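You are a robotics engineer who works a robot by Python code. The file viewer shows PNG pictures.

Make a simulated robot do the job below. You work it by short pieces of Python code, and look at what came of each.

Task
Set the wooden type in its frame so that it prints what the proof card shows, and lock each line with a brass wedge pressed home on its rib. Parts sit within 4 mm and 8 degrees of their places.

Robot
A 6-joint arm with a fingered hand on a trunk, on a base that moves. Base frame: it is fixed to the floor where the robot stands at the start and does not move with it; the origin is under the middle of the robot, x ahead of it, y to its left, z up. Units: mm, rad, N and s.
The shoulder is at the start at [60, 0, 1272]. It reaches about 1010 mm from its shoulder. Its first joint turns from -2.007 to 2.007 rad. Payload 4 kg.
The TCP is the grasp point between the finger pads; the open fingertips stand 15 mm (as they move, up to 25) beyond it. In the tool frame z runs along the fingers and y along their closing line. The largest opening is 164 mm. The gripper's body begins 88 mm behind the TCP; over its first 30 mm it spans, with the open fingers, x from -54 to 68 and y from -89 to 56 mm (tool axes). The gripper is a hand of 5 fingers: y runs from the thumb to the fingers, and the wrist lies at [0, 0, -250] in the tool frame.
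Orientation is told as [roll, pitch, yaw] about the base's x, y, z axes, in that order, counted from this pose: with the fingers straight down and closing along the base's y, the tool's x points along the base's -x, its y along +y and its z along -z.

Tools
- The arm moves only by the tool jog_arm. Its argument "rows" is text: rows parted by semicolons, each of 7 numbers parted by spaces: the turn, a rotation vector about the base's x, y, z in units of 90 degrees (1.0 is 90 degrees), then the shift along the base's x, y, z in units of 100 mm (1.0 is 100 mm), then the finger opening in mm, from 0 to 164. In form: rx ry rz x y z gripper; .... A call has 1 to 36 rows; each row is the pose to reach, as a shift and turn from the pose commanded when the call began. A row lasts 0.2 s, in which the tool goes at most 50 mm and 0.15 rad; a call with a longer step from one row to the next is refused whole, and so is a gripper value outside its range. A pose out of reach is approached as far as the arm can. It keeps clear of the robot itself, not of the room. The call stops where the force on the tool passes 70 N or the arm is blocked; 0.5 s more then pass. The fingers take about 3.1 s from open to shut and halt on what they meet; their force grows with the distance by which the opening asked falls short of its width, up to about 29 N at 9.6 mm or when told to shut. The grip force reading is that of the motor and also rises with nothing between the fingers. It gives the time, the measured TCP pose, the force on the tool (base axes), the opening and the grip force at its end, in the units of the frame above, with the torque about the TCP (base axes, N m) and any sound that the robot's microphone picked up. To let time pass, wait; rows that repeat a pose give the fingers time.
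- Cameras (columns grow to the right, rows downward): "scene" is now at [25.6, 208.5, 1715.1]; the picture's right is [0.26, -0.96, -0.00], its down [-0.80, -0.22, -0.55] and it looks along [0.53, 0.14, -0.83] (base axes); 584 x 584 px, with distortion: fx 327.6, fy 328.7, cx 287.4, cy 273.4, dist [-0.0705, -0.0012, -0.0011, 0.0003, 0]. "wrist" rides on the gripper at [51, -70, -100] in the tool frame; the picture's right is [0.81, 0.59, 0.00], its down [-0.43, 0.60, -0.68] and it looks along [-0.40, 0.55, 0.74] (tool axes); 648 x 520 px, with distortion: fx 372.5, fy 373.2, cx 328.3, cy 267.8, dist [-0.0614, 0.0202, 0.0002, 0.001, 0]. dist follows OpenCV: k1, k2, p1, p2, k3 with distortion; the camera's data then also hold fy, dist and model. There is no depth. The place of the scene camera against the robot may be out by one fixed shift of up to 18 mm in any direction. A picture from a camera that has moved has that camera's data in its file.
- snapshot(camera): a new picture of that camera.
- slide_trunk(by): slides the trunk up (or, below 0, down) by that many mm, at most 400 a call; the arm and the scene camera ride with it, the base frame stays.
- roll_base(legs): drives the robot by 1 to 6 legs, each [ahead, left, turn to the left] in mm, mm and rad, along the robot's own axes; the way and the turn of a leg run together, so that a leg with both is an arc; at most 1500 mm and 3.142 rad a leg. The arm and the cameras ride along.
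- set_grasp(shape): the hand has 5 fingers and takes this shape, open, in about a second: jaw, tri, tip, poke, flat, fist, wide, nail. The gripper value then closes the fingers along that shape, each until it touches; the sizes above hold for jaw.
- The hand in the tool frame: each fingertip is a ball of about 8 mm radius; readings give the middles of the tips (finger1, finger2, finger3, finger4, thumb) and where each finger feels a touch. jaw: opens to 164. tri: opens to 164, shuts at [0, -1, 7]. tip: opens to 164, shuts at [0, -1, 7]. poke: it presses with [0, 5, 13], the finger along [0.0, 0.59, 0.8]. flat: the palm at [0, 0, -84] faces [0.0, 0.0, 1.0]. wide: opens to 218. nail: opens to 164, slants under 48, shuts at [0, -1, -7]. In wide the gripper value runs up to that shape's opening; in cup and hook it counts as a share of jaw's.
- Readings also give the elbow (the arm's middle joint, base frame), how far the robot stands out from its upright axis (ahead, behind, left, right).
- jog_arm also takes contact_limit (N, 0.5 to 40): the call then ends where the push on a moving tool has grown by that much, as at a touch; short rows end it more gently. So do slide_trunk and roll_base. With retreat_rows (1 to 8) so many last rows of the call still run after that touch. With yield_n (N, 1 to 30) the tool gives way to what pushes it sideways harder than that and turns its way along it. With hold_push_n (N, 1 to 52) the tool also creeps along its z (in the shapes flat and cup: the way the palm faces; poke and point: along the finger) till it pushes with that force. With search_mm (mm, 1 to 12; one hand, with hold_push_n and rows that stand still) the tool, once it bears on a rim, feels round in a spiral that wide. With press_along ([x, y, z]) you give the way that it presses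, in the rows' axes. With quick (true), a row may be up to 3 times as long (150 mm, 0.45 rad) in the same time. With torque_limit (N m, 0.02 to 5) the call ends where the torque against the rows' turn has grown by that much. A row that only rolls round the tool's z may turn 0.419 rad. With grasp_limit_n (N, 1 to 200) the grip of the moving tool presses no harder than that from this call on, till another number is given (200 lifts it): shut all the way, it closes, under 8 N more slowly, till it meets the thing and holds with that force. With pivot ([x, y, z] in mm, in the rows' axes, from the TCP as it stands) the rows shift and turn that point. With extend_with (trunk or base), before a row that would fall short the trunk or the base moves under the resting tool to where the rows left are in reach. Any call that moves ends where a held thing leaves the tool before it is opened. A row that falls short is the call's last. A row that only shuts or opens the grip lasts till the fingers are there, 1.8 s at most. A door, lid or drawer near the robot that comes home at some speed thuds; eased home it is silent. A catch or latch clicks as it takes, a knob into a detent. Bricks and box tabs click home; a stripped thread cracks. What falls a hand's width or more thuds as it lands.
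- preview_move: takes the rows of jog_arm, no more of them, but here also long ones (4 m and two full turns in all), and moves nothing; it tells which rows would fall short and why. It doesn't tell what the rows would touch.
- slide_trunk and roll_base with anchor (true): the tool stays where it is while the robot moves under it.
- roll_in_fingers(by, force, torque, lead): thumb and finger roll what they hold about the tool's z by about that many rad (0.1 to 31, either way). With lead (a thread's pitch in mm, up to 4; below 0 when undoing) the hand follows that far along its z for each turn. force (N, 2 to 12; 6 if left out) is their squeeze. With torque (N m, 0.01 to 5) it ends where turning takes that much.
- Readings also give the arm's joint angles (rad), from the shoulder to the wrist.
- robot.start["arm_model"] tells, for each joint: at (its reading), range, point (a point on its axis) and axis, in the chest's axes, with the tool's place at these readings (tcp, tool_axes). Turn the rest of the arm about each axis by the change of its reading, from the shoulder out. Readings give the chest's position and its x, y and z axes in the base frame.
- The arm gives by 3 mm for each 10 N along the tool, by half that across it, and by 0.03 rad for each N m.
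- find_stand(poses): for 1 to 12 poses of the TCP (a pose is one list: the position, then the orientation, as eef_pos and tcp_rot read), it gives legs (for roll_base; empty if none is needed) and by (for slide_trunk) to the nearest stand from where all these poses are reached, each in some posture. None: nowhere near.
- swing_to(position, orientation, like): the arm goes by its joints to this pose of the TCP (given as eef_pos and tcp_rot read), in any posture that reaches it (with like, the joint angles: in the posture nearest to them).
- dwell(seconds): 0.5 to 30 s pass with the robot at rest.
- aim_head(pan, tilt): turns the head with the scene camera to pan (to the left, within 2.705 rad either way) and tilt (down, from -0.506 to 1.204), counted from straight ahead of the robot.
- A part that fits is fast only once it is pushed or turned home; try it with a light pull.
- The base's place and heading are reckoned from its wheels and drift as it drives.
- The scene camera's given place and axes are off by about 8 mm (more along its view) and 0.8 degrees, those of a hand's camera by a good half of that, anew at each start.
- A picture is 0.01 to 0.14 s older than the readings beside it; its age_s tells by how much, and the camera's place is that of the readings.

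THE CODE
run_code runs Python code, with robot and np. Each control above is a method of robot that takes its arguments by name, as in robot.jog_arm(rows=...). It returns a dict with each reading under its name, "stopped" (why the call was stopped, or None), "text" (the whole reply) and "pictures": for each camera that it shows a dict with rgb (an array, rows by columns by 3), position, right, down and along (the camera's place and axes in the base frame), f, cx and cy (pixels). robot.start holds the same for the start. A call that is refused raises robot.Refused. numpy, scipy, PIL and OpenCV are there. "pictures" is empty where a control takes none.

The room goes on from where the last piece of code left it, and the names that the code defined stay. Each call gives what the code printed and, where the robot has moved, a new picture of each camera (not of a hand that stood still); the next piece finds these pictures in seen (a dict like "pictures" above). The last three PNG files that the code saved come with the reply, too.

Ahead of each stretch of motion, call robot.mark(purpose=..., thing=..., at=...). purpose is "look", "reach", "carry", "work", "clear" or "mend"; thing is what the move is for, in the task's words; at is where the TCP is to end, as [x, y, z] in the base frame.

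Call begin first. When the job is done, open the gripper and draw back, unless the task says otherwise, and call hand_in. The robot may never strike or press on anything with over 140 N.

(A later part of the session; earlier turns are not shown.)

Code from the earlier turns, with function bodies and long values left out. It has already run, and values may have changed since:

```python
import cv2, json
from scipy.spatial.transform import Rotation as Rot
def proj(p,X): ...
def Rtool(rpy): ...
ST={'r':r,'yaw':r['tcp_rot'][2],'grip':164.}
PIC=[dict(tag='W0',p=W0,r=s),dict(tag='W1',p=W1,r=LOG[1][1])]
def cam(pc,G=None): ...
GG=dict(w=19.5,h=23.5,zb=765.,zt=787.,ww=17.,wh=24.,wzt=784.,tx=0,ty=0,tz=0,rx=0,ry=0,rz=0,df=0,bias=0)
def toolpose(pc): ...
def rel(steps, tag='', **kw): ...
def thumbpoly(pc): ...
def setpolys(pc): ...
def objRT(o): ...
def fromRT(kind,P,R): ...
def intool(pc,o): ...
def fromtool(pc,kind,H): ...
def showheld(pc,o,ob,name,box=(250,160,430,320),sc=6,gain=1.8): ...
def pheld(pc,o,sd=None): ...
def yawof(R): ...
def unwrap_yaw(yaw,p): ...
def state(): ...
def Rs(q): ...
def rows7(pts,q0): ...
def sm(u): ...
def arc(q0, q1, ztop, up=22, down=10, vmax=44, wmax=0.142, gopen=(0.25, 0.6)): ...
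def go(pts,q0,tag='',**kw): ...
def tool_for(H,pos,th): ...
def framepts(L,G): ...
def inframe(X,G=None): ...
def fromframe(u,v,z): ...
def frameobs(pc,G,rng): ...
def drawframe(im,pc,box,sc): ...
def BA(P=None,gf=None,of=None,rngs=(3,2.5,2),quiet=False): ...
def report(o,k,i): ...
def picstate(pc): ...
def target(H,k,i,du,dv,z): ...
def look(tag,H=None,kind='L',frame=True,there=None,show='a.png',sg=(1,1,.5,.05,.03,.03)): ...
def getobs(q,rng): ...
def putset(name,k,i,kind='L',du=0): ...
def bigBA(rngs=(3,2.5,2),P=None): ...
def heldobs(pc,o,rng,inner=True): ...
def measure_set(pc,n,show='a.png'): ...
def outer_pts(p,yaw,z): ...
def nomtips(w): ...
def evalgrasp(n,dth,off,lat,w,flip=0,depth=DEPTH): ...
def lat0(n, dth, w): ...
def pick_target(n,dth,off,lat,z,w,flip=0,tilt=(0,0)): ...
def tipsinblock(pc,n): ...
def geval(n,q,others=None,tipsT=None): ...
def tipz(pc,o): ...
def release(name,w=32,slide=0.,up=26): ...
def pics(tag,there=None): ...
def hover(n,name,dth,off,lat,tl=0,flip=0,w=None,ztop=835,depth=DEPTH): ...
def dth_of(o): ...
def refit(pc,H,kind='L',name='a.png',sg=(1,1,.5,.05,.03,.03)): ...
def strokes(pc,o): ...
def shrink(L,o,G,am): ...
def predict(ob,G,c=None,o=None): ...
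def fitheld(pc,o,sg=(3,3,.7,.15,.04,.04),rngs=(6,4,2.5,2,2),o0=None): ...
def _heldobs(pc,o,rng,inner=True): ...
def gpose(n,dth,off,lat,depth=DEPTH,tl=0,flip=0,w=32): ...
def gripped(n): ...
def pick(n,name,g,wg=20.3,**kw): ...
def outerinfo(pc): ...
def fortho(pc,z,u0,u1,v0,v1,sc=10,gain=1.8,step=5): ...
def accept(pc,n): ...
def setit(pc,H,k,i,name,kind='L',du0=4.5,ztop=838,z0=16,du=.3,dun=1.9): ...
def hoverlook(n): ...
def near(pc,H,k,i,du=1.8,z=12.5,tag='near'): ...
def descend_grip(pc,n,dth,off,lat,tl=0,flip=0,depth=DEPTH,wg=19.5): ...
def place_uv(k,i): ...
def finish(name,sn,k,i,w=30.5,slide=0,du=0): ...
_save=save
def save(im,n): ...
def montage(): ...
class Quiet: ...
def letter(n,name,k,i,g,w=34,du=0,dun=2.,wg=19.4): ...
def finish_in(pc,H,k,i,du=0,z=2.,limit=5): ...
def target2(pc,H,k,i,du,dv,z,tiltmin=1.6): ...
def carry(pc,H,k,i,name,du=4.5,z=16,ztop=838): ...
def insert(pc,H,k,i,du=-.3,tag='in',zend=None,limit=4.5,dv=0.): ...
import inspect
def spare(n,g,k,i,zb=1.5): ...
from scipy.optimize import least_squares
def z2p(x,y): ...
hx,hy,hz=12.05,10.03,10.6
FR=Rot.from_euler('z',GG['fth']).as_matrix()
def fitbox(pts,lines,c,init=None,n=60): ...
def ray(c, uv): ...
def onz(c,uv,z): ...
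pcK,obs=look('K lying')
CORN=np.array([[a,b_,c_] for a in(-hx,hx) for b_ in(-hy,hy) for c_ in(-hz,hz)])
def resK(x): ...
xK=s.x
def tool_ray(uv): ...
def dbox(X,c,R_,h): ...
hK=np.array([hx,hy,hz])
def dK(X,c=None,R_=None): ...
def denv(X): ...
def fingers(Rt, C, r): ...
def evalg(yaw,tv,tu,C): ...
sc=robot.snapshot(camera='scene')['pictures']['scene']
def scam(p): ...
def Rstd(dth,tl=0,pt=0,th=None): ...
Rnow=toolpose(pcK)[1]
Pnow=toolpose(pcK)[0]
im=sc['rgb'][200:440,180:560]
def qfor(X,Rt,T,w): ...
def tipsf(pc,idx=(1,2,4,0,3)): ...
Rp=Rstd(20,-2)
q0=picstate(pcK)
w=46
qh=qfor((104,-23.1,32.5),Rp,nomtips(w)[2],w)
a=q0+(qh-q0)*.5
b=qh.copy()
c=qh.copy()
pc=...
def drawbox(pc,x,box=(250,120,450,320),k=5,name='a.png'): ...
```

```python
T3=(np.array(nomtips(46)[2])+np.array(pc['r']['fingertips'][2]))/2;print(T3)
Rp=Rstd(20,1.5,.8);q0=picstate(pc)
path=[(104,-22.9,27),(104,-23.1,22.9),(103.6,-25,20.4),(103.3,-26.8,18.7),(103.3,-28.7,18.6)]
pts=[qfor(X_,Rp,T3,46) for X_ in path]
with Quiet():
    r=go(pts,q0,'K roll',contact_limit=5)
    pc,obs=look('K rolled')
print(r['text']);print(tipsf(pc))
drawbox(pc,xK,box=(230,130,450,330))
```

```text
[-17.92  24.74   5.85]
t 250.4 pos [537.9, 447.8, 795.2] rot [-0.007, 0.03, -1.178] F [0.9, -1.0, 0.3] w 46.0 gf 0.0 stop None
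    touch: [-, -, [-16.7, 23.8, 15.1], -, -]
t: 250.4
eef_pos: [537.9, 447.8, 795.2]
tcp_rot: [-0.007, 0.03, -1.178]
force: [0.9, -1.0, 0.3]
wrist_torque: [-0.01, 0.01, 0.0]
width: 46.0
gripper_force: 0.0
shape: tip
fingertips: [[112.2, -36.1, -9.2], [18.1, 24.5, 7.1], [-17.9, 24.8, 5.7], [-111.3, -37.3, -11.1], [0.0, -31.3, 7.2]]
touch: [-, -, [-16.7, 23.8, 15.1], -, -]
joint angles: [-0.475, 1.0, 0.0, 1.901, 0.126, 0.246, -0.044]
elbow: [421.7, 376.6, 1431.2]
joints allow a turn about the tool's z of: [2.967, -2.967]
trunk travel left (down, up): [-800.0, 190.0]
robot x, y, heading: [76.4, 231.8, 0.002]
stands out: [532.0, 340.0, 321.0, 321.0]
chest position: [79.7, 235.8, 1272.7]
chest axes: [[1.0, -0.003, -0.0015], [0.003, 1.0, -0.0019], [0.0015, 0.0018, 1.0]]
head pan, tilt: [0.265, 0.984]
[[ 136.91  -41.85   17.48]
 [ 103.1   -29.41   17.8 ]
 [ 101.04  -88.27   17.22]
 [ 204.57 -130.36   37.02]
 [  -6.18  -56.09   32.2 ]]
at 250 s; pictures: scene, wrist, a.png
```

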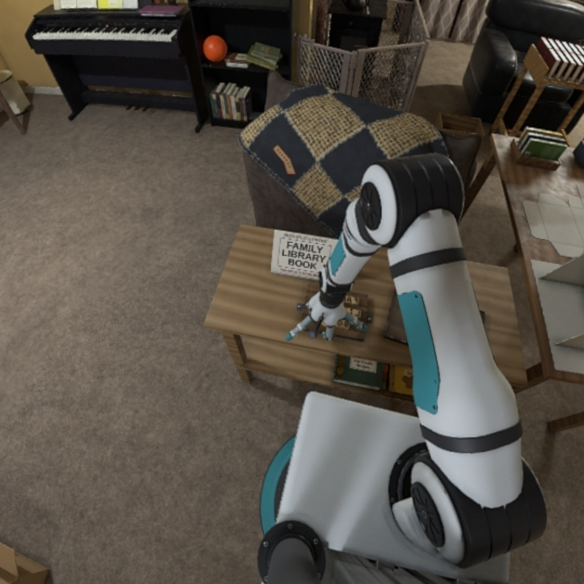

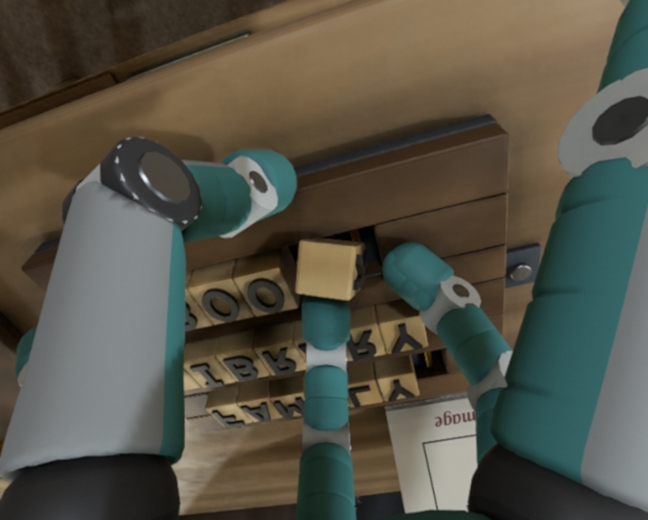

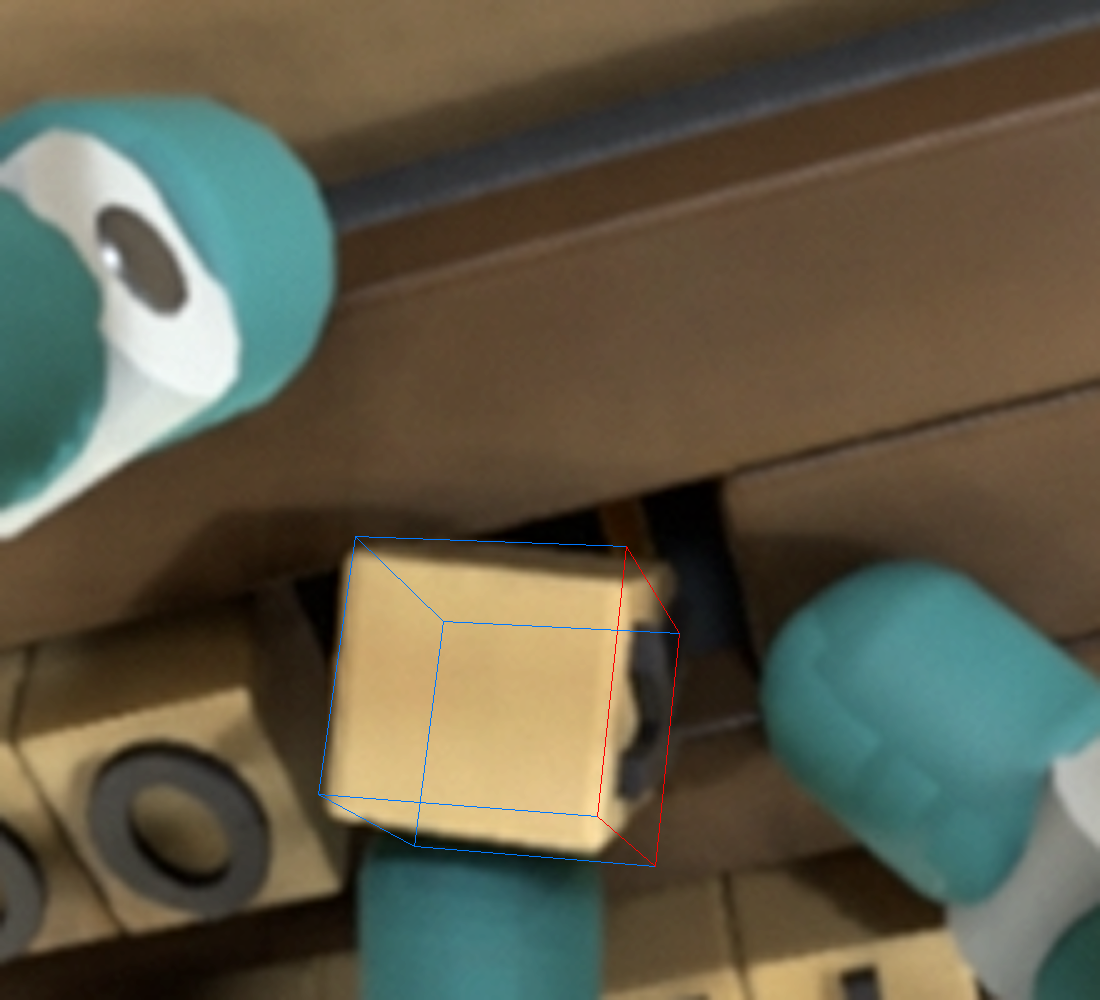

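```python
def zz(x,y,box=(230,130),k=5): return np.array([x/k+box[0]-.5,y/k+box[1]-.5])
def fitc(pc,pts,x0,extra=None,lines=()):
    c=cam(pc)
    def res(x):
        R_=Rot.from_rotvec(x[3:]).as_matrix();out=[]
        for L,uv in pts: out+=list((proj(c,(x[:3]+R_@(np.array(L)*hK))[None])[0]-uv)/.6)
        for L1,L2,uv in lines:
            a,b=proj(c,x[:3]+(np.array([L1,L2])*hK)@R_.T);t=(b-a)/np.linalg.norm(b-a);out.append((t[0]*(uv-a)[1]-t[1]*(uv-a)[0])/.6)
        if extra: out+=extra(x,R_)
        return np.array(out)
    s=least_squares(res,x0);x=s.x;R_=Rot.from_rotvec(x[3:]).as_matrix()
    print('res',s.fun.round(1));print('centre',inframe(x[:3]));print(FR.T@R_);print(np.array([np.r_[np.sign(cc),inframe(x[:3]+R_@cc)] for cc in CORN]));return x
pts=[((-1,1,-1),zz(347,551)),((-1,1,1),zz(622,581)),((-1,-1,1),zz(598,853)),((-1,-1,-1),zz(322,816)),((1,1,1),zz(672,563))]
x1=fitc(pc,pts,xK)
x1=fitc(pc,pts,xK,lambda x,R_:[min(inframe(x[:3]+R_@cc)[2] for cc in CORN)/.5])
drawbox(pc,x1,box=(270,210,400,330),k=8)
im=pc['p']['rgb'][210:330,270:400];_save(np.clip(cv2.resize(im,None,fx=8,fy=8,interpolation=cv2.INTER_CUBIC)*1.7,0,255).astype(np.uint8),'b.png')
```

```text
res [-1.   0.1  0.6  0.1 -0.3  0.   0.7 -0.4  0.   0.2]
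centre [109.99 -45.52  14.99]
[[ 0.59 -0.78  0.21]
 [ 0.09  0.33  0.94]
 [-0.8  -0.54  0.27]]
[[ -1.    -1.    -1.    95.64 -47.11  27.22]
 [ -1.    -1.     1.   115.58 -42.62  32.84]
 [ -1.     1.    -1.   102.19 -62.7   16.43]
 [ -1.     1.     1.   122.13 -58.21  22.05]
 [  1.    -1.    -1.    97.85 -32.83   7.94]
 [  1.    -1.     1.   117.79 -28.34  13.56]
 [  1.     1.    -1.   104.41 -48.42  -2.85]
 [  1.     1.     1.   124.35 -43.92   2.77]]
res [-1.9 -0.6  1.5 -0.7  0.5  1.1 -0.5  0.6  0.4  0.2 -1.8]
centre [110.32 -47.04  16.94]
[[ 0.6  -0.77  0.21]
 [ 0.08  0.33  0.94]
 [-0.8  -0.54  0.26]]
[[ -1.    -1.    -1.    96.06 -48.76  29.26]
 [ -1.    -1.     1.   116.02 -44.23  34.76]
 [ -1.     1.    -1.   102.59 -64.26  18.33]
 [ -1.     1.     1.   122.56 -59.73  23.84]
 [  1.    -1.    -1.    98.09 -34.36  10.04]
 [  1.    -1.     1.   118.05 -29.83  15.54]
 [  1.     1.    -1.   104.62 -49.86  -0.89]
 [  1.     1.     1.   124.59 -45.33   4.62]]
at 250 s; pictures: a.png, b.png
```

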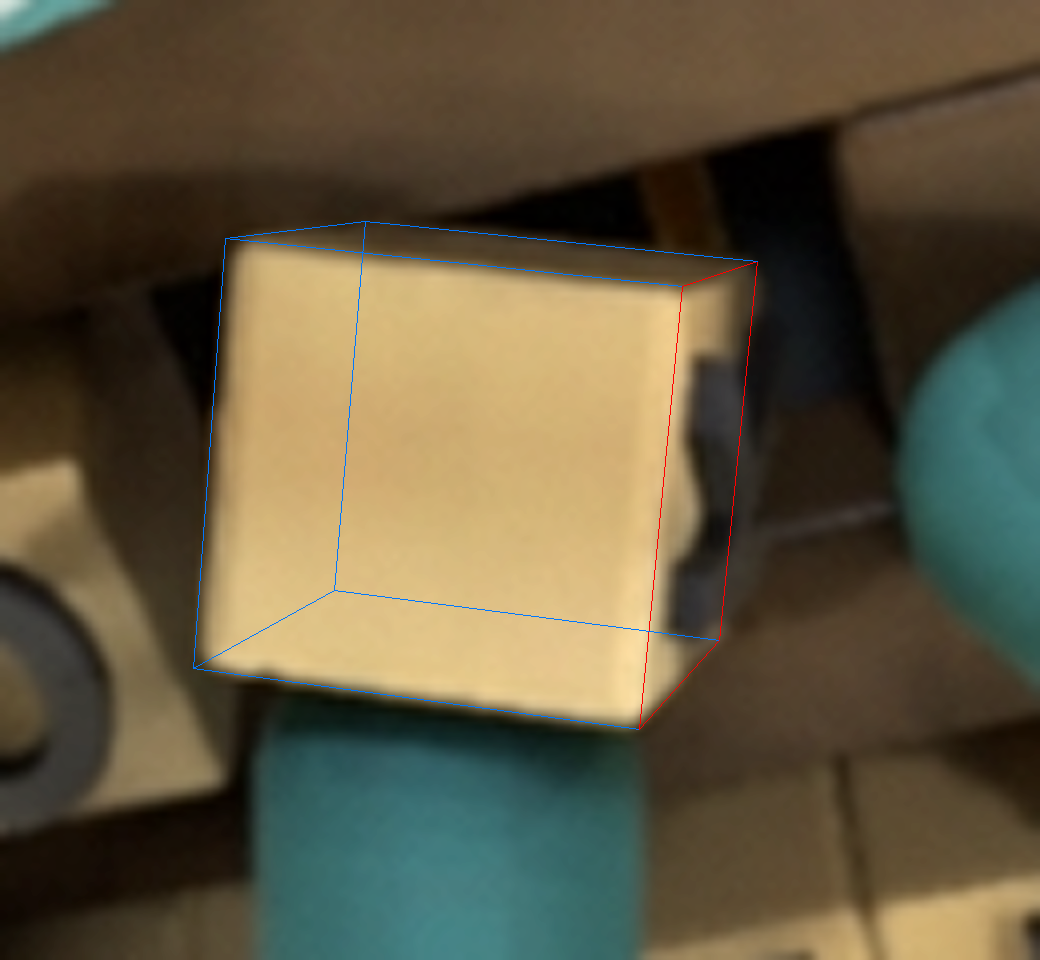

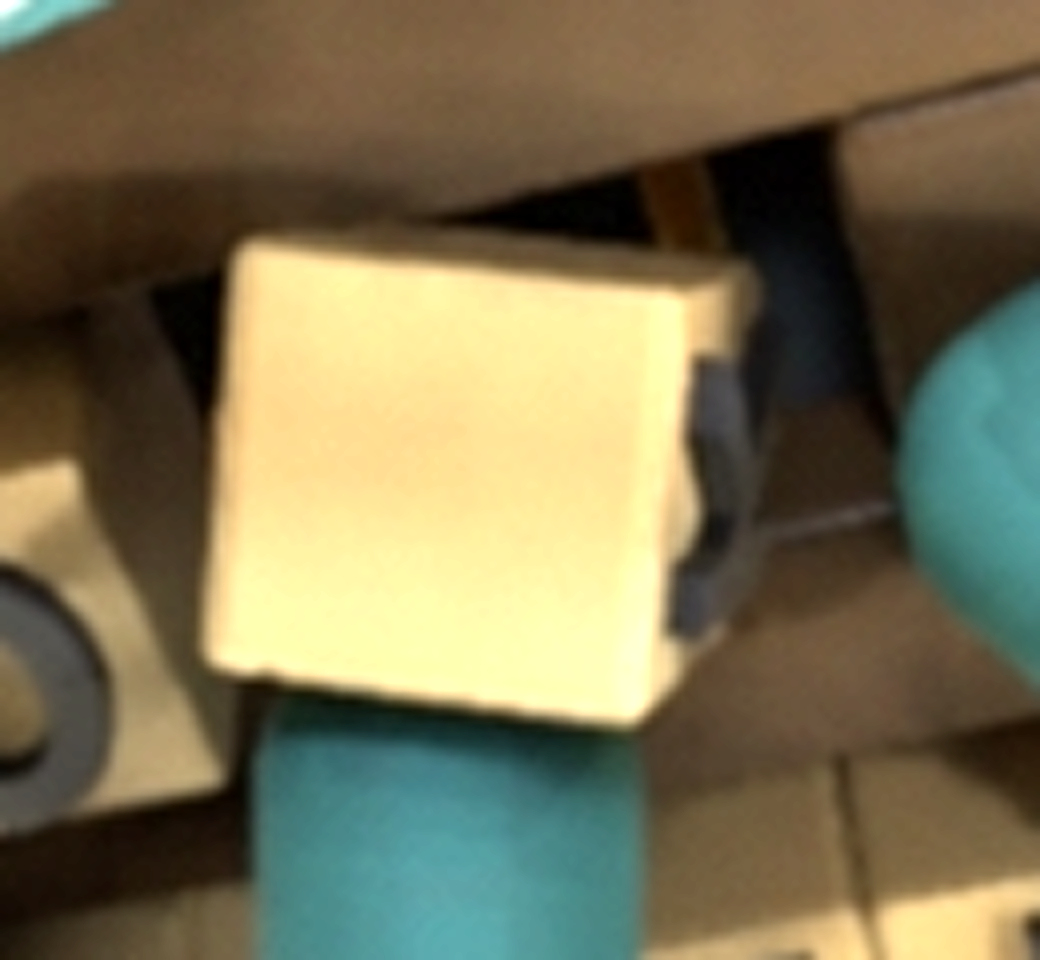

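```python
q0=picstate(pc);Rp=Rstd(20,2,1.0)
def T3w(w): return np.array(nomtips(w)[2])+[-.2,.3,0]
path=[((105,-26.6,19),46),((107,-25.9,19.2),46),((107.3,-25.8,19.2),41),((107.6,-26,19.2),36),((108,-26.3,19.2),31),((108,-27.2,19.2),26.5)]
pts=[qfor(X_,Rp,T3w(w_),w_) for X_,w_ in path]
with Quiet():
    r=go(pts,q0,'K gather',contact_limit=6)
    pc,obs=look('K gathered')
print(r['fingertips']);print(tipsf(pc))
def zoom(pc,box=(270,190,400,320),k=8,g=1.3,name='b.png'):
    im=pc['p']['rgb'][box[1]:box[3],box[0]:box[2]];big=np.clip(cv2.resize(im,None,fx=k,fy=k,interpolation=cv2.INTER_CUBIC)*g,0,255).astype(np.uint8);_save(big,name)
zoom(pc)
```

```text
t 252.1 pos [548.8, 451.5, 796.7] rot [-0.001, 0.042, -1.172] F [0.5, -1.0, 0.2] w 29.3 gf 5.7 stop None
[[110.3, -36.0, -7.6], [13.0, 17.6, 5.8], [-12.7, 17.9, 5.4], [-113.4, -37.0, -11.1], [-0.2, -21.7, 5.0]]
[[ 132.29  -35.59   21.14]
 [ 108.26  -26.49   20.46]
 [ 106.38  -67.96   21.35]
 [ 204.66 -119.12   38.58]
 [  -5.74  -43.29   32.65]]
at 252 s; pictures: scene, wrist, b.png
```

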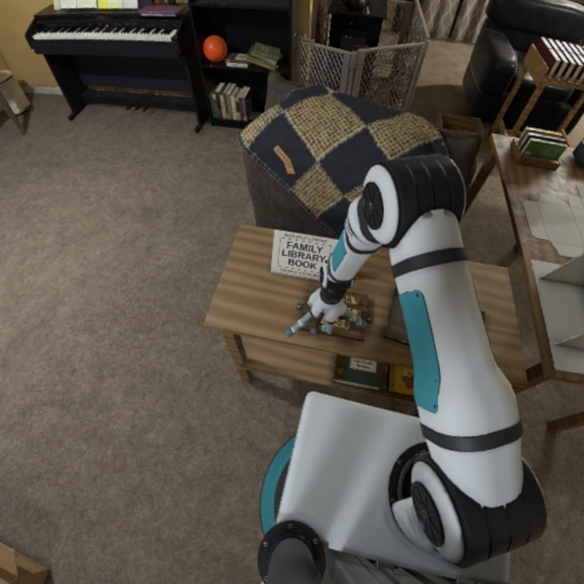

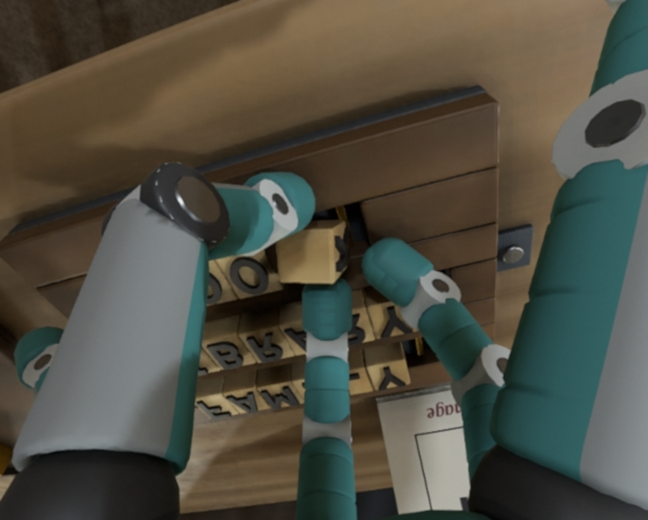

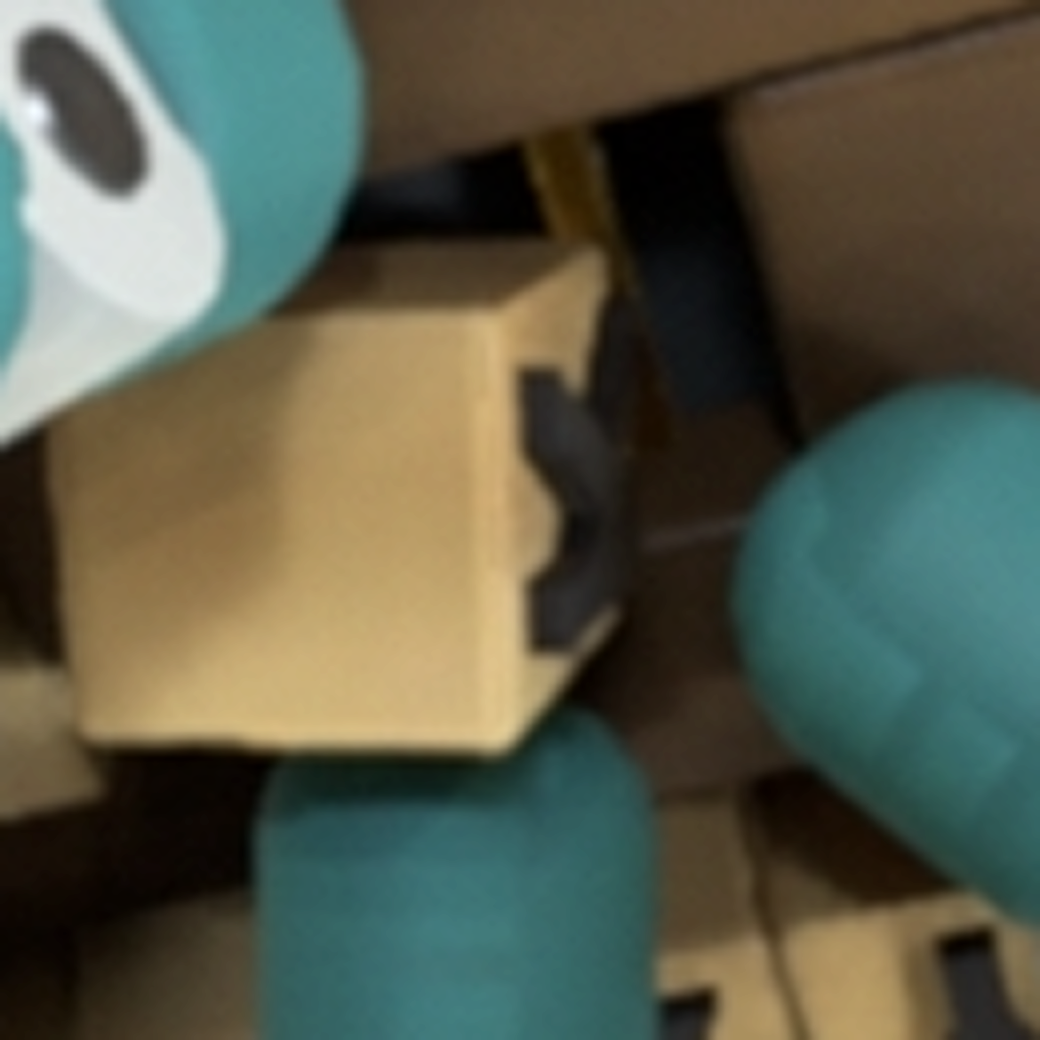

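```python
Z=lambda x,y: zz(x,y,(270,190),8)
pts=[((-1,1,1),Z(492,312)),((-1,-1,1),Z(507,757)),((-1,-1,-1),Z(76,749)),((1,1,1),Z(599,237))]
lines=[((-1,1,-1),(-1,-1,-1),Z(44,445)),((-1,1,-1),(-1,1,1),Z(280,315)),((1,1,-1),(1,1,1),Z(350,244)),((1,-1,1),(-1,-1,1),Z(585,660))]
x2=fitc(pc,pts,x1,lines=lines)
x2=fitc(pc,pts,x1,lambda x,R_:[min(inframe(x[:3]+R_@cc)[2] for cc in CORN)/.7],lines=lines)
drawbox(pc,x2,box=(270,190,400,320),k=8)
R2=Rot.from_rotvec(x2[3:]).as_matrix();P_,R_=toolpose(pc);print((P_+np.array(pc['r']['fingertips'])[[1,2,4]]@R_.T-x2[:3])@R2);print(pc['r']['text'])
```

```text
res [-0.6  0.2  1.1 -0.2 -0.8 -0.5  0.1  0.2  0.1 -0.3  0.   0. ]
centre [107.81 -43.33  15.68]
[[ 0.48 -0.87  0.11]
 [ 0.14  0.21  0.97]
 [-0.87 -0.45  0.22]]
[[ -1.    -1.    -1.    93.74 -41.56  28.21]
 [ -1.    -1.     1.   114.26 -39.15  32.97]
 [ -1.     1.    -1.    97.87 -59.03  19.27]
 [ -1.     1.     1.   118.38 -56.62  24.03]
 [  1.    -1.    -1.    97.23 -30.04   7.33]
 [  1.    -1.     1.   117.75 -27.63  12.09]
 [  1.     1.    -1.   101.36 -47.52  -1.61]
 [  1.     1.     1.   121.87 -45.11   3.15]]
res [-0.2 -0.1  1.5  0.2 -1.3 -0.   0.2  0.  -0.3 -0.1  0.2  0.3 -1.2]
centre [107.94 -43.89  16.45]
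[[ 0.48 -0.87  0.12]
 [ 0.14  0.21  0.97]
 [-0.87 -0.45  0.22]]
[[ -1.    -1.    -1.    93.91 -42.16  29.03]
 [ -1.    -1.     1.   114.44 -39.7   33.72]
 [ -1.     1.    -1.    98.05 -59.62  20.06]
 [ -1.     1.     1.   118.58 -57.16  24.75]
 [  1.    -1.    -1.    97.3  -30.63   8.14]
 [  1.    -1.     1.   117.83 -28.17  12.83]
 [  1.     1.    -1.   101.44 -48.08  -0.83]
 [  1.     1.     1.   121.97 -45.63   3.86]]
[[  3.33  -4.3   25.58]
 [  4.9  -16.88   3.22]
 [-15.99  18.43  -3.21]]
t: 252.1
eef_pos: [548.8, 451.5, 796.7]
tcp_rot: [-0.001, 0.042, -1.172]
force: [0.5, -1.0, 0.2]
wrist_torque: [0.01, -0.03, -0.03]
width: 29.3
gripper_force: 5.7
shape: tip
fingertips: [[110.3, -36.0, -7.6], [13.0, 17.6, 5.8], [-12.7, 17.9, 5.4], [-113.4, -37.0, -11.1], [-0.2, -21.7, 5.0]]
joint angles: [-0.464, 1.005, 0.0, 1.871, 0.166, 0.265, -0.099]
elbow: [424.4, 375.3, 1429.4]
joints allow a turn about the tool's z of: [3.142, -2.967]
trunk travel left (down, up): [-800.0, 190.0]
robot x, y, heading: [76.4, 231.8, 0.002]
stands out: [538.0, 340.0, 321.0, 321.0]
chest position: [79.7, 235.8, 1272.7]
chest axes: [[1.0, -0.003, -0.0016], [0.003, 1.0, -0.0018], [0.0016, 0.0018, 1.0]]
head pan, tilt: [0.265, 0.984]
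at 252 s; pictures: a.png
```

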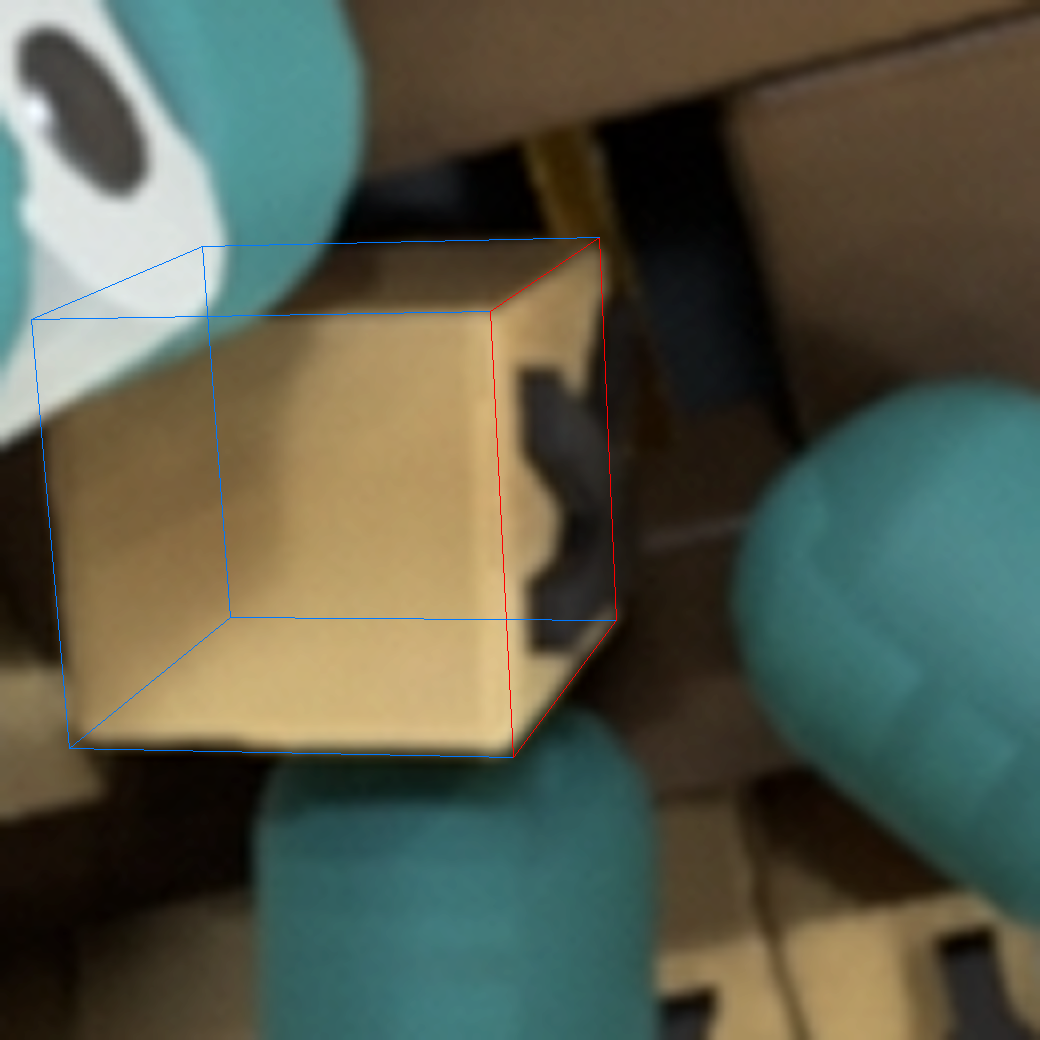

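```python
q0=picstate(pc);q1=q0.copy();q1[:3]+=FR@[-1.0,-.3,-1.0];q2=q1.copy();q2[6]=19.3;q2[:3]+=FR@[.8,0,0]
with Quiet():
    r=go([q1,q2,q2,q2],q0,'K square',contact_limit=8)
    pc,obs=look('K squared')
print(r['text']);print(tipsf(pc))
zoom(pc)
```

```text
t 253.5 pos [549.4, 449.6, 795.8] rot [0.0, 0.042, -1.17] F [1.1, 0.5, 0.6] w 25.6 gf 14.6 stop None
    touch: [-, [3.6, 7.5, 3.6], [-8.5, 9.8, 4.3], -, [-2.5, -8.9, 3.2]]
t: 253.5
eef_pos: [549.4, 449.6, 795.8]
tcp_rot: [0.0, 0.042, -1.17]
force: [1.1, 0.5, 0.6]
mean force: [0.15, 0.04, 0.06]
wrist_torque: [0.02, -0.01, 0.03]
width: 25.6
gripper_force: 14.6
shape: tip
fingertips: [[89.1, -29.0, 5.4], [9.0, 11.0, 3.3], [-11.6, 14.6, 4.2], [-97.6, -31.8, 1.2], [0.2, -13.9, 2.9]]
touch: [-, [3.6, 7.5, 3.6], [-8.5, 9.8, 4.3], -, [-2.5, -8.9, 3.2]]
joint angles: [-0.463, 1.007, 0.0, 1.873, 0.168, 0.262, -0.103]
elbow: [422.4, 374.5, 1429.6]
joints allow a turn about the tool's z of: [3.142, -2.793]
trunk travel left (down, up): [-800.0, 190.0]
robot x, y, heading: [76.4, 231.8, 0.002]
stands out: [536.0, 340.0, 321.0, 321.0]
chest position: [79.8, 235.8, 1272.7]
chest axes: [[1.0, -0.003, -0.0016], [0.003, 1.0, -0.0018], [0.0016, 0.0018, 1.0]]
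head pan, tilt: [0.265, 0.984]
[[ 125.2   -40.59   22.18]
 [ 107.14  -30.16   20.4 ]
 [ 108.39  -60.96   22.21]
 [ 186.74 -105.64   23.5 ]
 [  10.4   -44.24   19.74]]
at 254 s; pictures: scene, wrist, b.png
```

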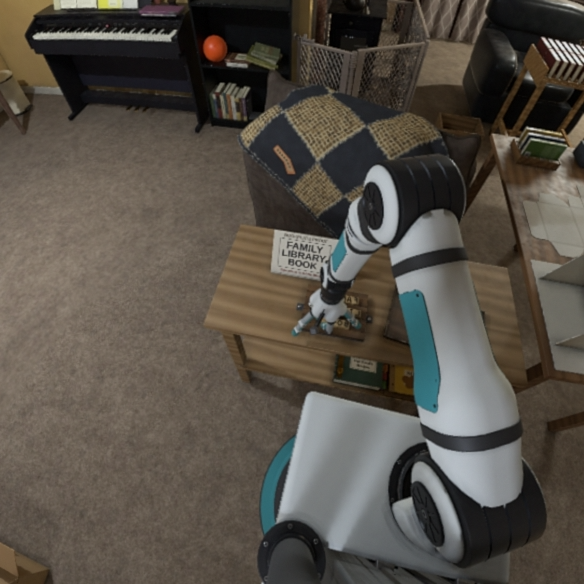

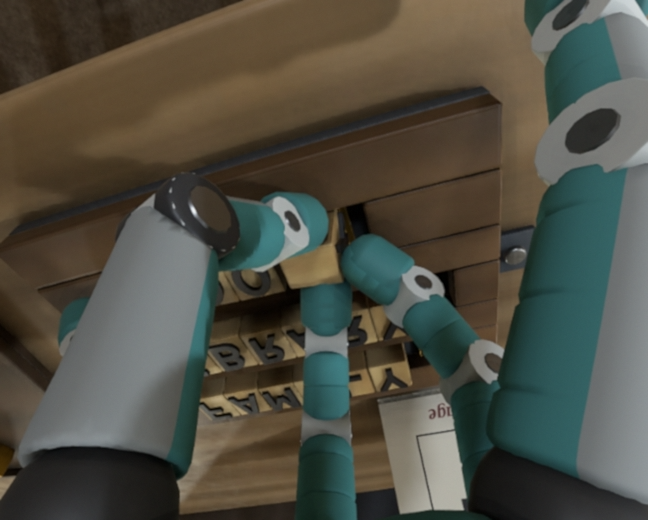

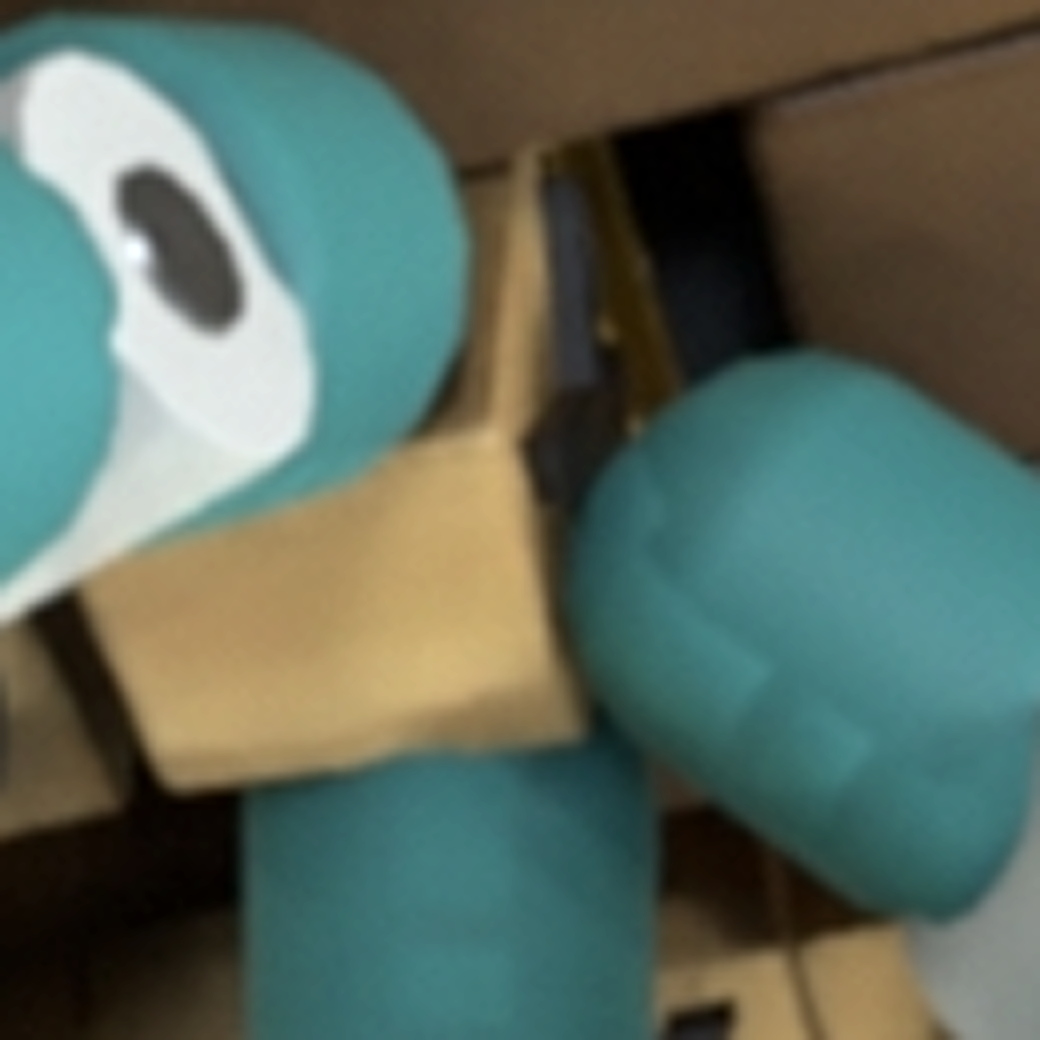

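```python
pts=[((-1,1,1),Z(499,430)),((-1,-1,1),Z(587,738)),((-1,-1,-1),Z(171,798))]
lines=[((-1,1,-1),(-1,-1,-1),Z(78,590)),((-1,1,-1),(-1,1,1),Z(415,441)),((-1,1,1),(1,1,1),Z(524,160)),((-1,1,1),(1,1,1),Z(510,300))]
x3=fitc(pc,pts,x2,lines=lines)
x3=fitc(pc,pts,x2,lambda x,R_:[min(inframe(x[:3]+R_@cc)[2] for cc in CORN)/1.],lines=lines)
drawbox(pc,x3,box=(270,190,400,320),k=8)
R3=Rot.from_rotvec(x3[3:]).as_matrix();P_,R_=toolpose(pc);print((P_+np.array(pc['r']['fingertips'])[[1,2,4]]@R_.T-x3[:3])@R3)
tt=pc['r']['touch'];print(tt)
```

```text
res [-0.1 -0.1  0.8  1.3 -0.2 -0.9  0.5 -0.   0.8  0.2]
centre [106.91 -43.8   12.46]
[[-0.03 -1.    0.05]
 [ 0.1   0.05  0.99]
 [-0.99  0.03  0.1 ]]
[[ -1.    -1.    -1.    94.67 -33.95  22.99]
 [ -1.    -1.     1.   115.73 -32.91  25.18]
 [ -1.     1.    -1.    95.58 -53.97  23.69]
 [ -1.     1.     1.   116.64 -52.94  25.88]
 [  1.    -1.    -1.    97.19 -34.67  -0.96]
 [  1.    -1.     1.   118.25 -33.64   1.22]
 [  1.     1.    -1.    98.1  -54.7   -0.26]
 [  1.     1.     1.   119.16 -53.66   1.92]]
res [ 0.  -0.2  1.1  1.3 -0.4 -0.9  0.2  0.   0.8  0.2 -0.4]
centre [107.07 -44.35  13.04]
[[-0.04 -1.    0.05]
 [ 0.11  0.04  0.99]
 [-0.99  0.04  0.1 ]]
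[[ -1.    -1.    -1.    94.82 -34.42  23.51]
 [ -1.    -1.     1.   115.88 -33.4   25.73]
 [ -1.     1.    -1.    95.71 -54.45  24.31]
 [ -1.     1.     1.   116.77 -53.43  26.53]
 [  1.    -1.    -1.    97.38 -35.27  -0.44]
 [  1.    -1.     1.   118.44 -34.25   1.78]
 [  1.     1.    -1.    98.26 -55.29   0.36]
 [  1.     1.     1.   119.32 -54.27   2.58]]
[[ -7.29  -2.59  19.14]
 [ -7.8  -13.86   1.52]
 [ -8.38  17.     1.47]]
[None, [3.6, 7.5, 3.6], [-8.5, 9.8, 4.3], None, [-2.5, -8.9, 3.2]]
at 254 s; pictures: a.png
```

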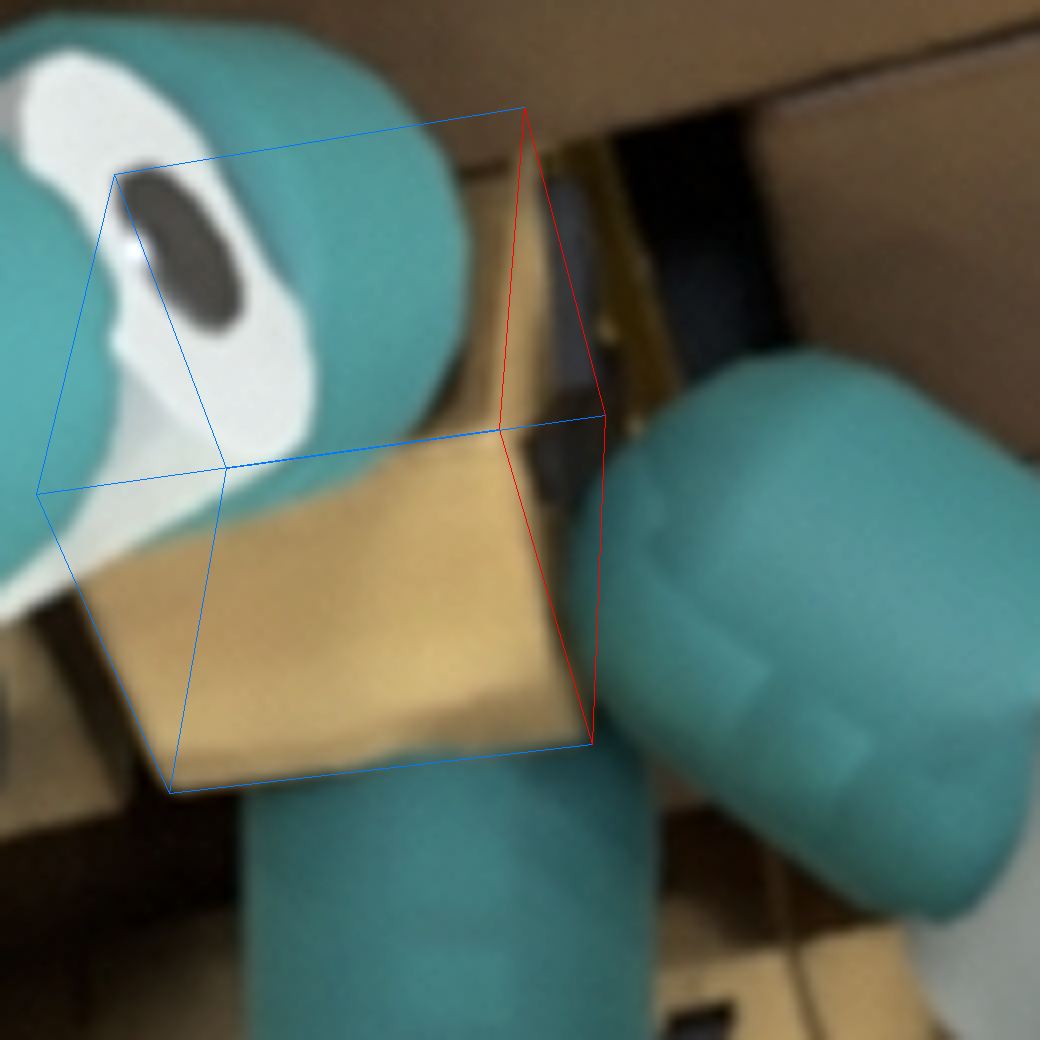

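```python
AM=robot.start['arm_model'];print(AM)
pcG=pc;PG,RG=toolpose(pcG);HK=(RG.T@(x3[:3]-PG),RG.T@R3);print(HK)
# table edge from the wrist pictures
for p_ in PIC[-6:]:
    c=cam(p_);g_=cv2.GaussianBlur(p_['p']['rgb'].astype(np.float32),(0,0),1.2)
    print(p_['tag'],p_['p']['rgb'].shape)
def topview(p,c,z,x0,x1,y0,y1,sc=2.5,gain=1.5):
    xs=x1-(np.arange(int((x1-x0)*sc))+.5)/sc;ys=y1-(np.arange(int((y1-y0)*sc))+.5)/sc;Y,X_=np.meshgrid(ys,xs)
    W=np.c_[X_.ravel(),Y.ravel(),np.full(X_.size,z)];uv=proj(c,W).astype(np.float32);d=W-c['position'];uv[(d@c['along'])/np.linalg.norm(d,axis=1)<.55]=-99
    im=np.clip(cv2.remap(p['rgb'],uv[:,0].reshape(X_.shape),uv[:,1].reshape(X_.shape),cv2.INTER_CUBIC)*float(gain),0,255).astype(np.uint8)
    for y in range(int(np.ceil(y0/20))*20,int(y1),20): cv2.putText(im,str(y),(int((y1-y)*sc)-12,12),0,.4,(0,255,0),1);cv2.line(im,(int((y1-y)*sc),14),(int((y1-y)*sc),22),(0,255,0),1)
    for x in range(int(np.ceil(x0/20))*20,int(x1),20): cv2.putText(im,str(x),(10,int((x1-x)*sc)+4),0,.4,(0,255,0),1);cv2.line(im,(0,int((x1-x)*sc)),(8,int((x1-x)*sc)),(0,255,0),1)
    return im
pp=[p_ for p_ in PIC if p_['tag'] in('sB2 up','K rolled','sY2 up')]
_save(np.vstack([topview(p_['p'],cam(p_),764,420,560,180,680) for p_ in pp]),'a.png')
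```

```text
{'at': [0.36181, 0.41504, 0.0, 1.92283, 0.0, 0.80338, -1.93278], 'range': [[-1.95477, 1.95477], [-0.31416, 2.70526], [0.0, 0.0], [0.03491, 2.56563], [-2.86234, 2.86234], [-1.41372, 1.41372], [-3.00197, 3.00197]], 'point': [[58.4, -0.3, -99.6], [58.3, -0.3, 0.4], [98.1, -15.4, 97.3], [224.3, -63.3, 307.7], [336.7, -105.9, 246.1], [522.1, -175.9, 55.6], [522.2, -175.9, -14.4]], 'axis': [[0.0013, 0.0002, -1.0], [0.354, 0.9352, 0.0007], [0.0, 0.0, 0.0], [0.354, 0.9352, 0.0007], [0.6742, -0.2547, -0.6932], [0.354, 0.9352, 0.0007], [0.0017, 0.0001, -1.0]], 'slides': [False, False, False, False, False, False, False], 'tcp': [522.5, -175.8, -194.4], 'tool_axes': [[-1.0, -0.0001, -0.0017], [-0.0001, 1.0, 0.0001], [0.0017, 0.0001, -1.0]]}
(array([-7.12,  1.25, 11.76]), array([[ 0.07,  0.38,  0.92],
       [ 0.  , -0.92,  0.39],
       [ 1.  , -0.02, -0.07]]))
K regrip (520, 648, 3)
K lying (520, 648, 3)
K roll hover (520, 648, 3)
K rolled (520, 648, 3)
K gathered (520, 648, 3)
K squared (520, 648, 3)
at 254 s; pictures: a.png
```

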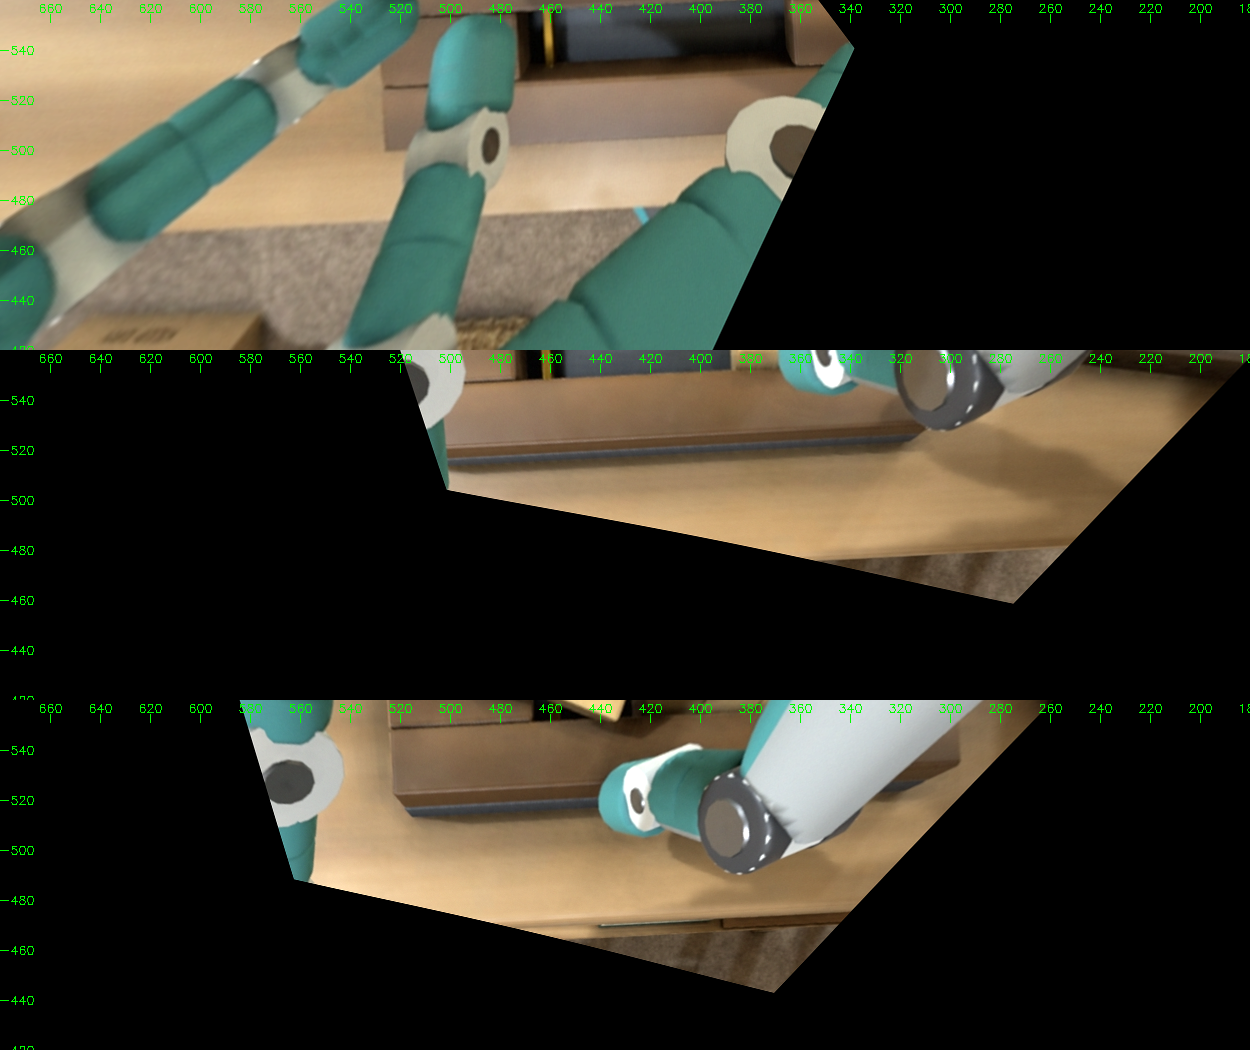

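```python
def FK(j,r=None):
    r=r or ST['r'];Cp=np.array(r['chest position']);Ca=np.array(r['chest axes']).T
    Rm=np.eye(3);t=np.zeros(3)
    for i in (0,1,3,4,5,6):
        a=np.array(AM['axis'][i],float);a/=np.linalg.norm(a);p=np.array(AM['point'][i]);Q=Rot.from_rotvec(a*(j[i]-AM['at'][i])).as_matrix()
        t=t+Rm@(p-Q@p);Rm=Rm@Q
    return Cp+Ca@(t+Rm@np.array(AM['tcp'])),Ca@Rm@np.array(AM['tool_axes']).T
j0=np.array(ST['r']['joint angles']);print(FK(j0),PG,RG)
def IK(P_,R_,j):
    idx=[0,1,3,4,5,6]
    def f(x):
        jj=j.copy();jj[idx]=x;p,r_=FK(jj);return np.r_[(p-P_)/200,Rot.from_matrix(r_@R_.T).as_rotvec(),1e-3*(x-j[idx])]
    x=least_squares(f,j[idx]).x;jj=j.copy();jj[idx]=x;return jj
ZT=760.
def placepose(yb,e,inset,clear=0,yawoff=0):
    # block's face normal raised e degrees, toward the table's inside; lowest edge 'inset' from the table's edge
    th=GG['fth']+np.radians(yawoff);v=np.array([np.cos(th),np.sin(th),0]);u=np.array([-v[1],v[0],0]);up=np.array([0,0,1.])
    zb=v*np.cos(np.radians(e))+up*np.sin(np.radians(e));xb=v*np.sin(np.radians(e))-up*np.cos(np.radians(e));Rb=np.c_[xb,np.cross(zb,xb),zb]
    piv=np.array([471.5-.051*(yb-440)+inset,yb,ZT+clear]);C=piv-Rb@[hx,0,-hz]
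    Rt=Rb@HK[1].T;return C-Rt@HK[0],Rt,C
def slerp(Ra,Rb,t): return Rot.from_rotvec(Rot.from_matrix(Rb@Ra.T).as_rotvec()*t).as_matrix()@Ra
for yb in (600,640,670):
  for e in (62,):
    P1,R1,C1=placepose(yb,e,52);print(yb,e,P1,'tilt',np.degrees(np.arccos(-R1[2,2])),'f4',P1+R1@[-89,-29,5],P1+R1@[-97.6,-31.8,1.2],'tips',P1+np.array(pcG['r']['fingertips'])[[1,2,4]]@R1.T)
    j=j0.copy();out=[]
    for t in np.linspace(0,1,21):
        j=IK(PG+(P1-PG)*t+[0,0,70],slerp(RG,R1,t),j);out.append(j[[0,1,3,4,5,6]].round(2))
    j=IK(P1,R1,j);out.append(j[[0,1,3,4,5,6]].round(2));print(np.array(out)[[0,2,4,6,8,10,12,16,20,21]])
```

```text
(array([547.18, 449.4 , 797.97]), array([[-0.39,  0.92, -0.02],
       [ 0.92,  0.39,  0.04],
       [ 0.04, -0.  , -1.  ]])) [549.09 449.96 796.15] [[-0.39  0.92 -0.02]
 [ 0.92  0.39  0.04]
 [ 0.04  0.   -1.  ]]
600 62 [502.76 603.53 786.33] tilt 58.272982391199626 f4 [458.23 593.6  704.44] [450.29 592.55 698.78] tips [[512.37 597.25 795.34]
 [504.23 585.55 780.02]
 [502.11 616.35 780.25]]
[[-0.46  0.83  1.96  0.13  0.35 -0.06]
 [-0.48  0.81  2.03  0.35  0.2  -0.12]
 [-0.52  0.8   2.1   1.43  0.07 -1.03]
 [-0.57  0.8   2.16  2.92  0.17 -2.34]
 [-0.63  0.82  2.2   3.22  0.34 -2.43]
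 [-0.71  0.86  2.22  3.4   0.5  -2.38]
 [-0.8   0.9   2.22  3.57  0.64 -2.3 ]
 [-1.01  1.01  2.14  3.93  0.85 -2.14]
 [-1.18  1.12  1.97  4.32  1.   -2.03]
 [-1.18  1.32  1.81  4.3   1.01 -1.99]]
640 62 [500.72 643.53 786.33] tilt 58.272982391199626 f4 [456.19 633.6  704.44] [448.25 632.55 698.78] tips [[510.33 637.25 795.34]
 [502.19 625.55 780.02]
 [500.07 656.35 780.25]]
[[-0.46  0.83  1.96  0.13  0.35 -0.06]
 [-0.49  0.81  2.03  0.34  0.2  -0.11]
 [-0.53  0.8   2.09  1.33  0.06 -0.91]
 [-0.59  0.81  2.14  2.96  0.16 -2.35]
 [-0.67  0.83  2.18  3.27  0.32 -2.45]
 [-0.75  0.86  2.19  3.46  0.47 -2.4 ]
 [-0.85  0.91  2.18  3.64  0.61 -2.33]
 [-1.05  1.02  2.07  4.02  0.81 -2.2 ]
 [-1.22  1.14  1.86  4.42  0.97 -2.13]
 [-1.22  1.34  1.71  4.39  0.98 -2.09]]
670 62 [499.19 673.53 786.33] tilt 58.272982391199626 f4 [454.66 663.6  704.44] [446.72 662.55 698.78] tips [[508.8  667.25 795.34]
 [500.66 655.55 780.02]
 [498.54 686.35 780.25]]
[[-0.46  0.83  1.96  0.13  0.35 -0.06]
 [-0.5   0.81  2.02  0.34  0.2  -0.09]
 [-0.55  0.81  2.08  1.24  0.06 -0.81]
 [-0.61  0.81  2.13  3.    0.15 -2.36]
 [-0.69  0.83  2.16  3.32  0.3  -2.47]
 [-0.78  0.87  2.16  3.51  0.45 -2.43]
 [-0.89  0.91  2.14  3.7   0.58 -2.36]
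 [-1.09  1.03  2.01  4.09  0.79 -2.25]
 [-1.24  1.16  1.78  4.48  0.96 -2.21]
 [-1.24  1.35  1.62  4.46  0.97 -2.17]]
at 254 s; pictures: none, as the robot has not moved
```

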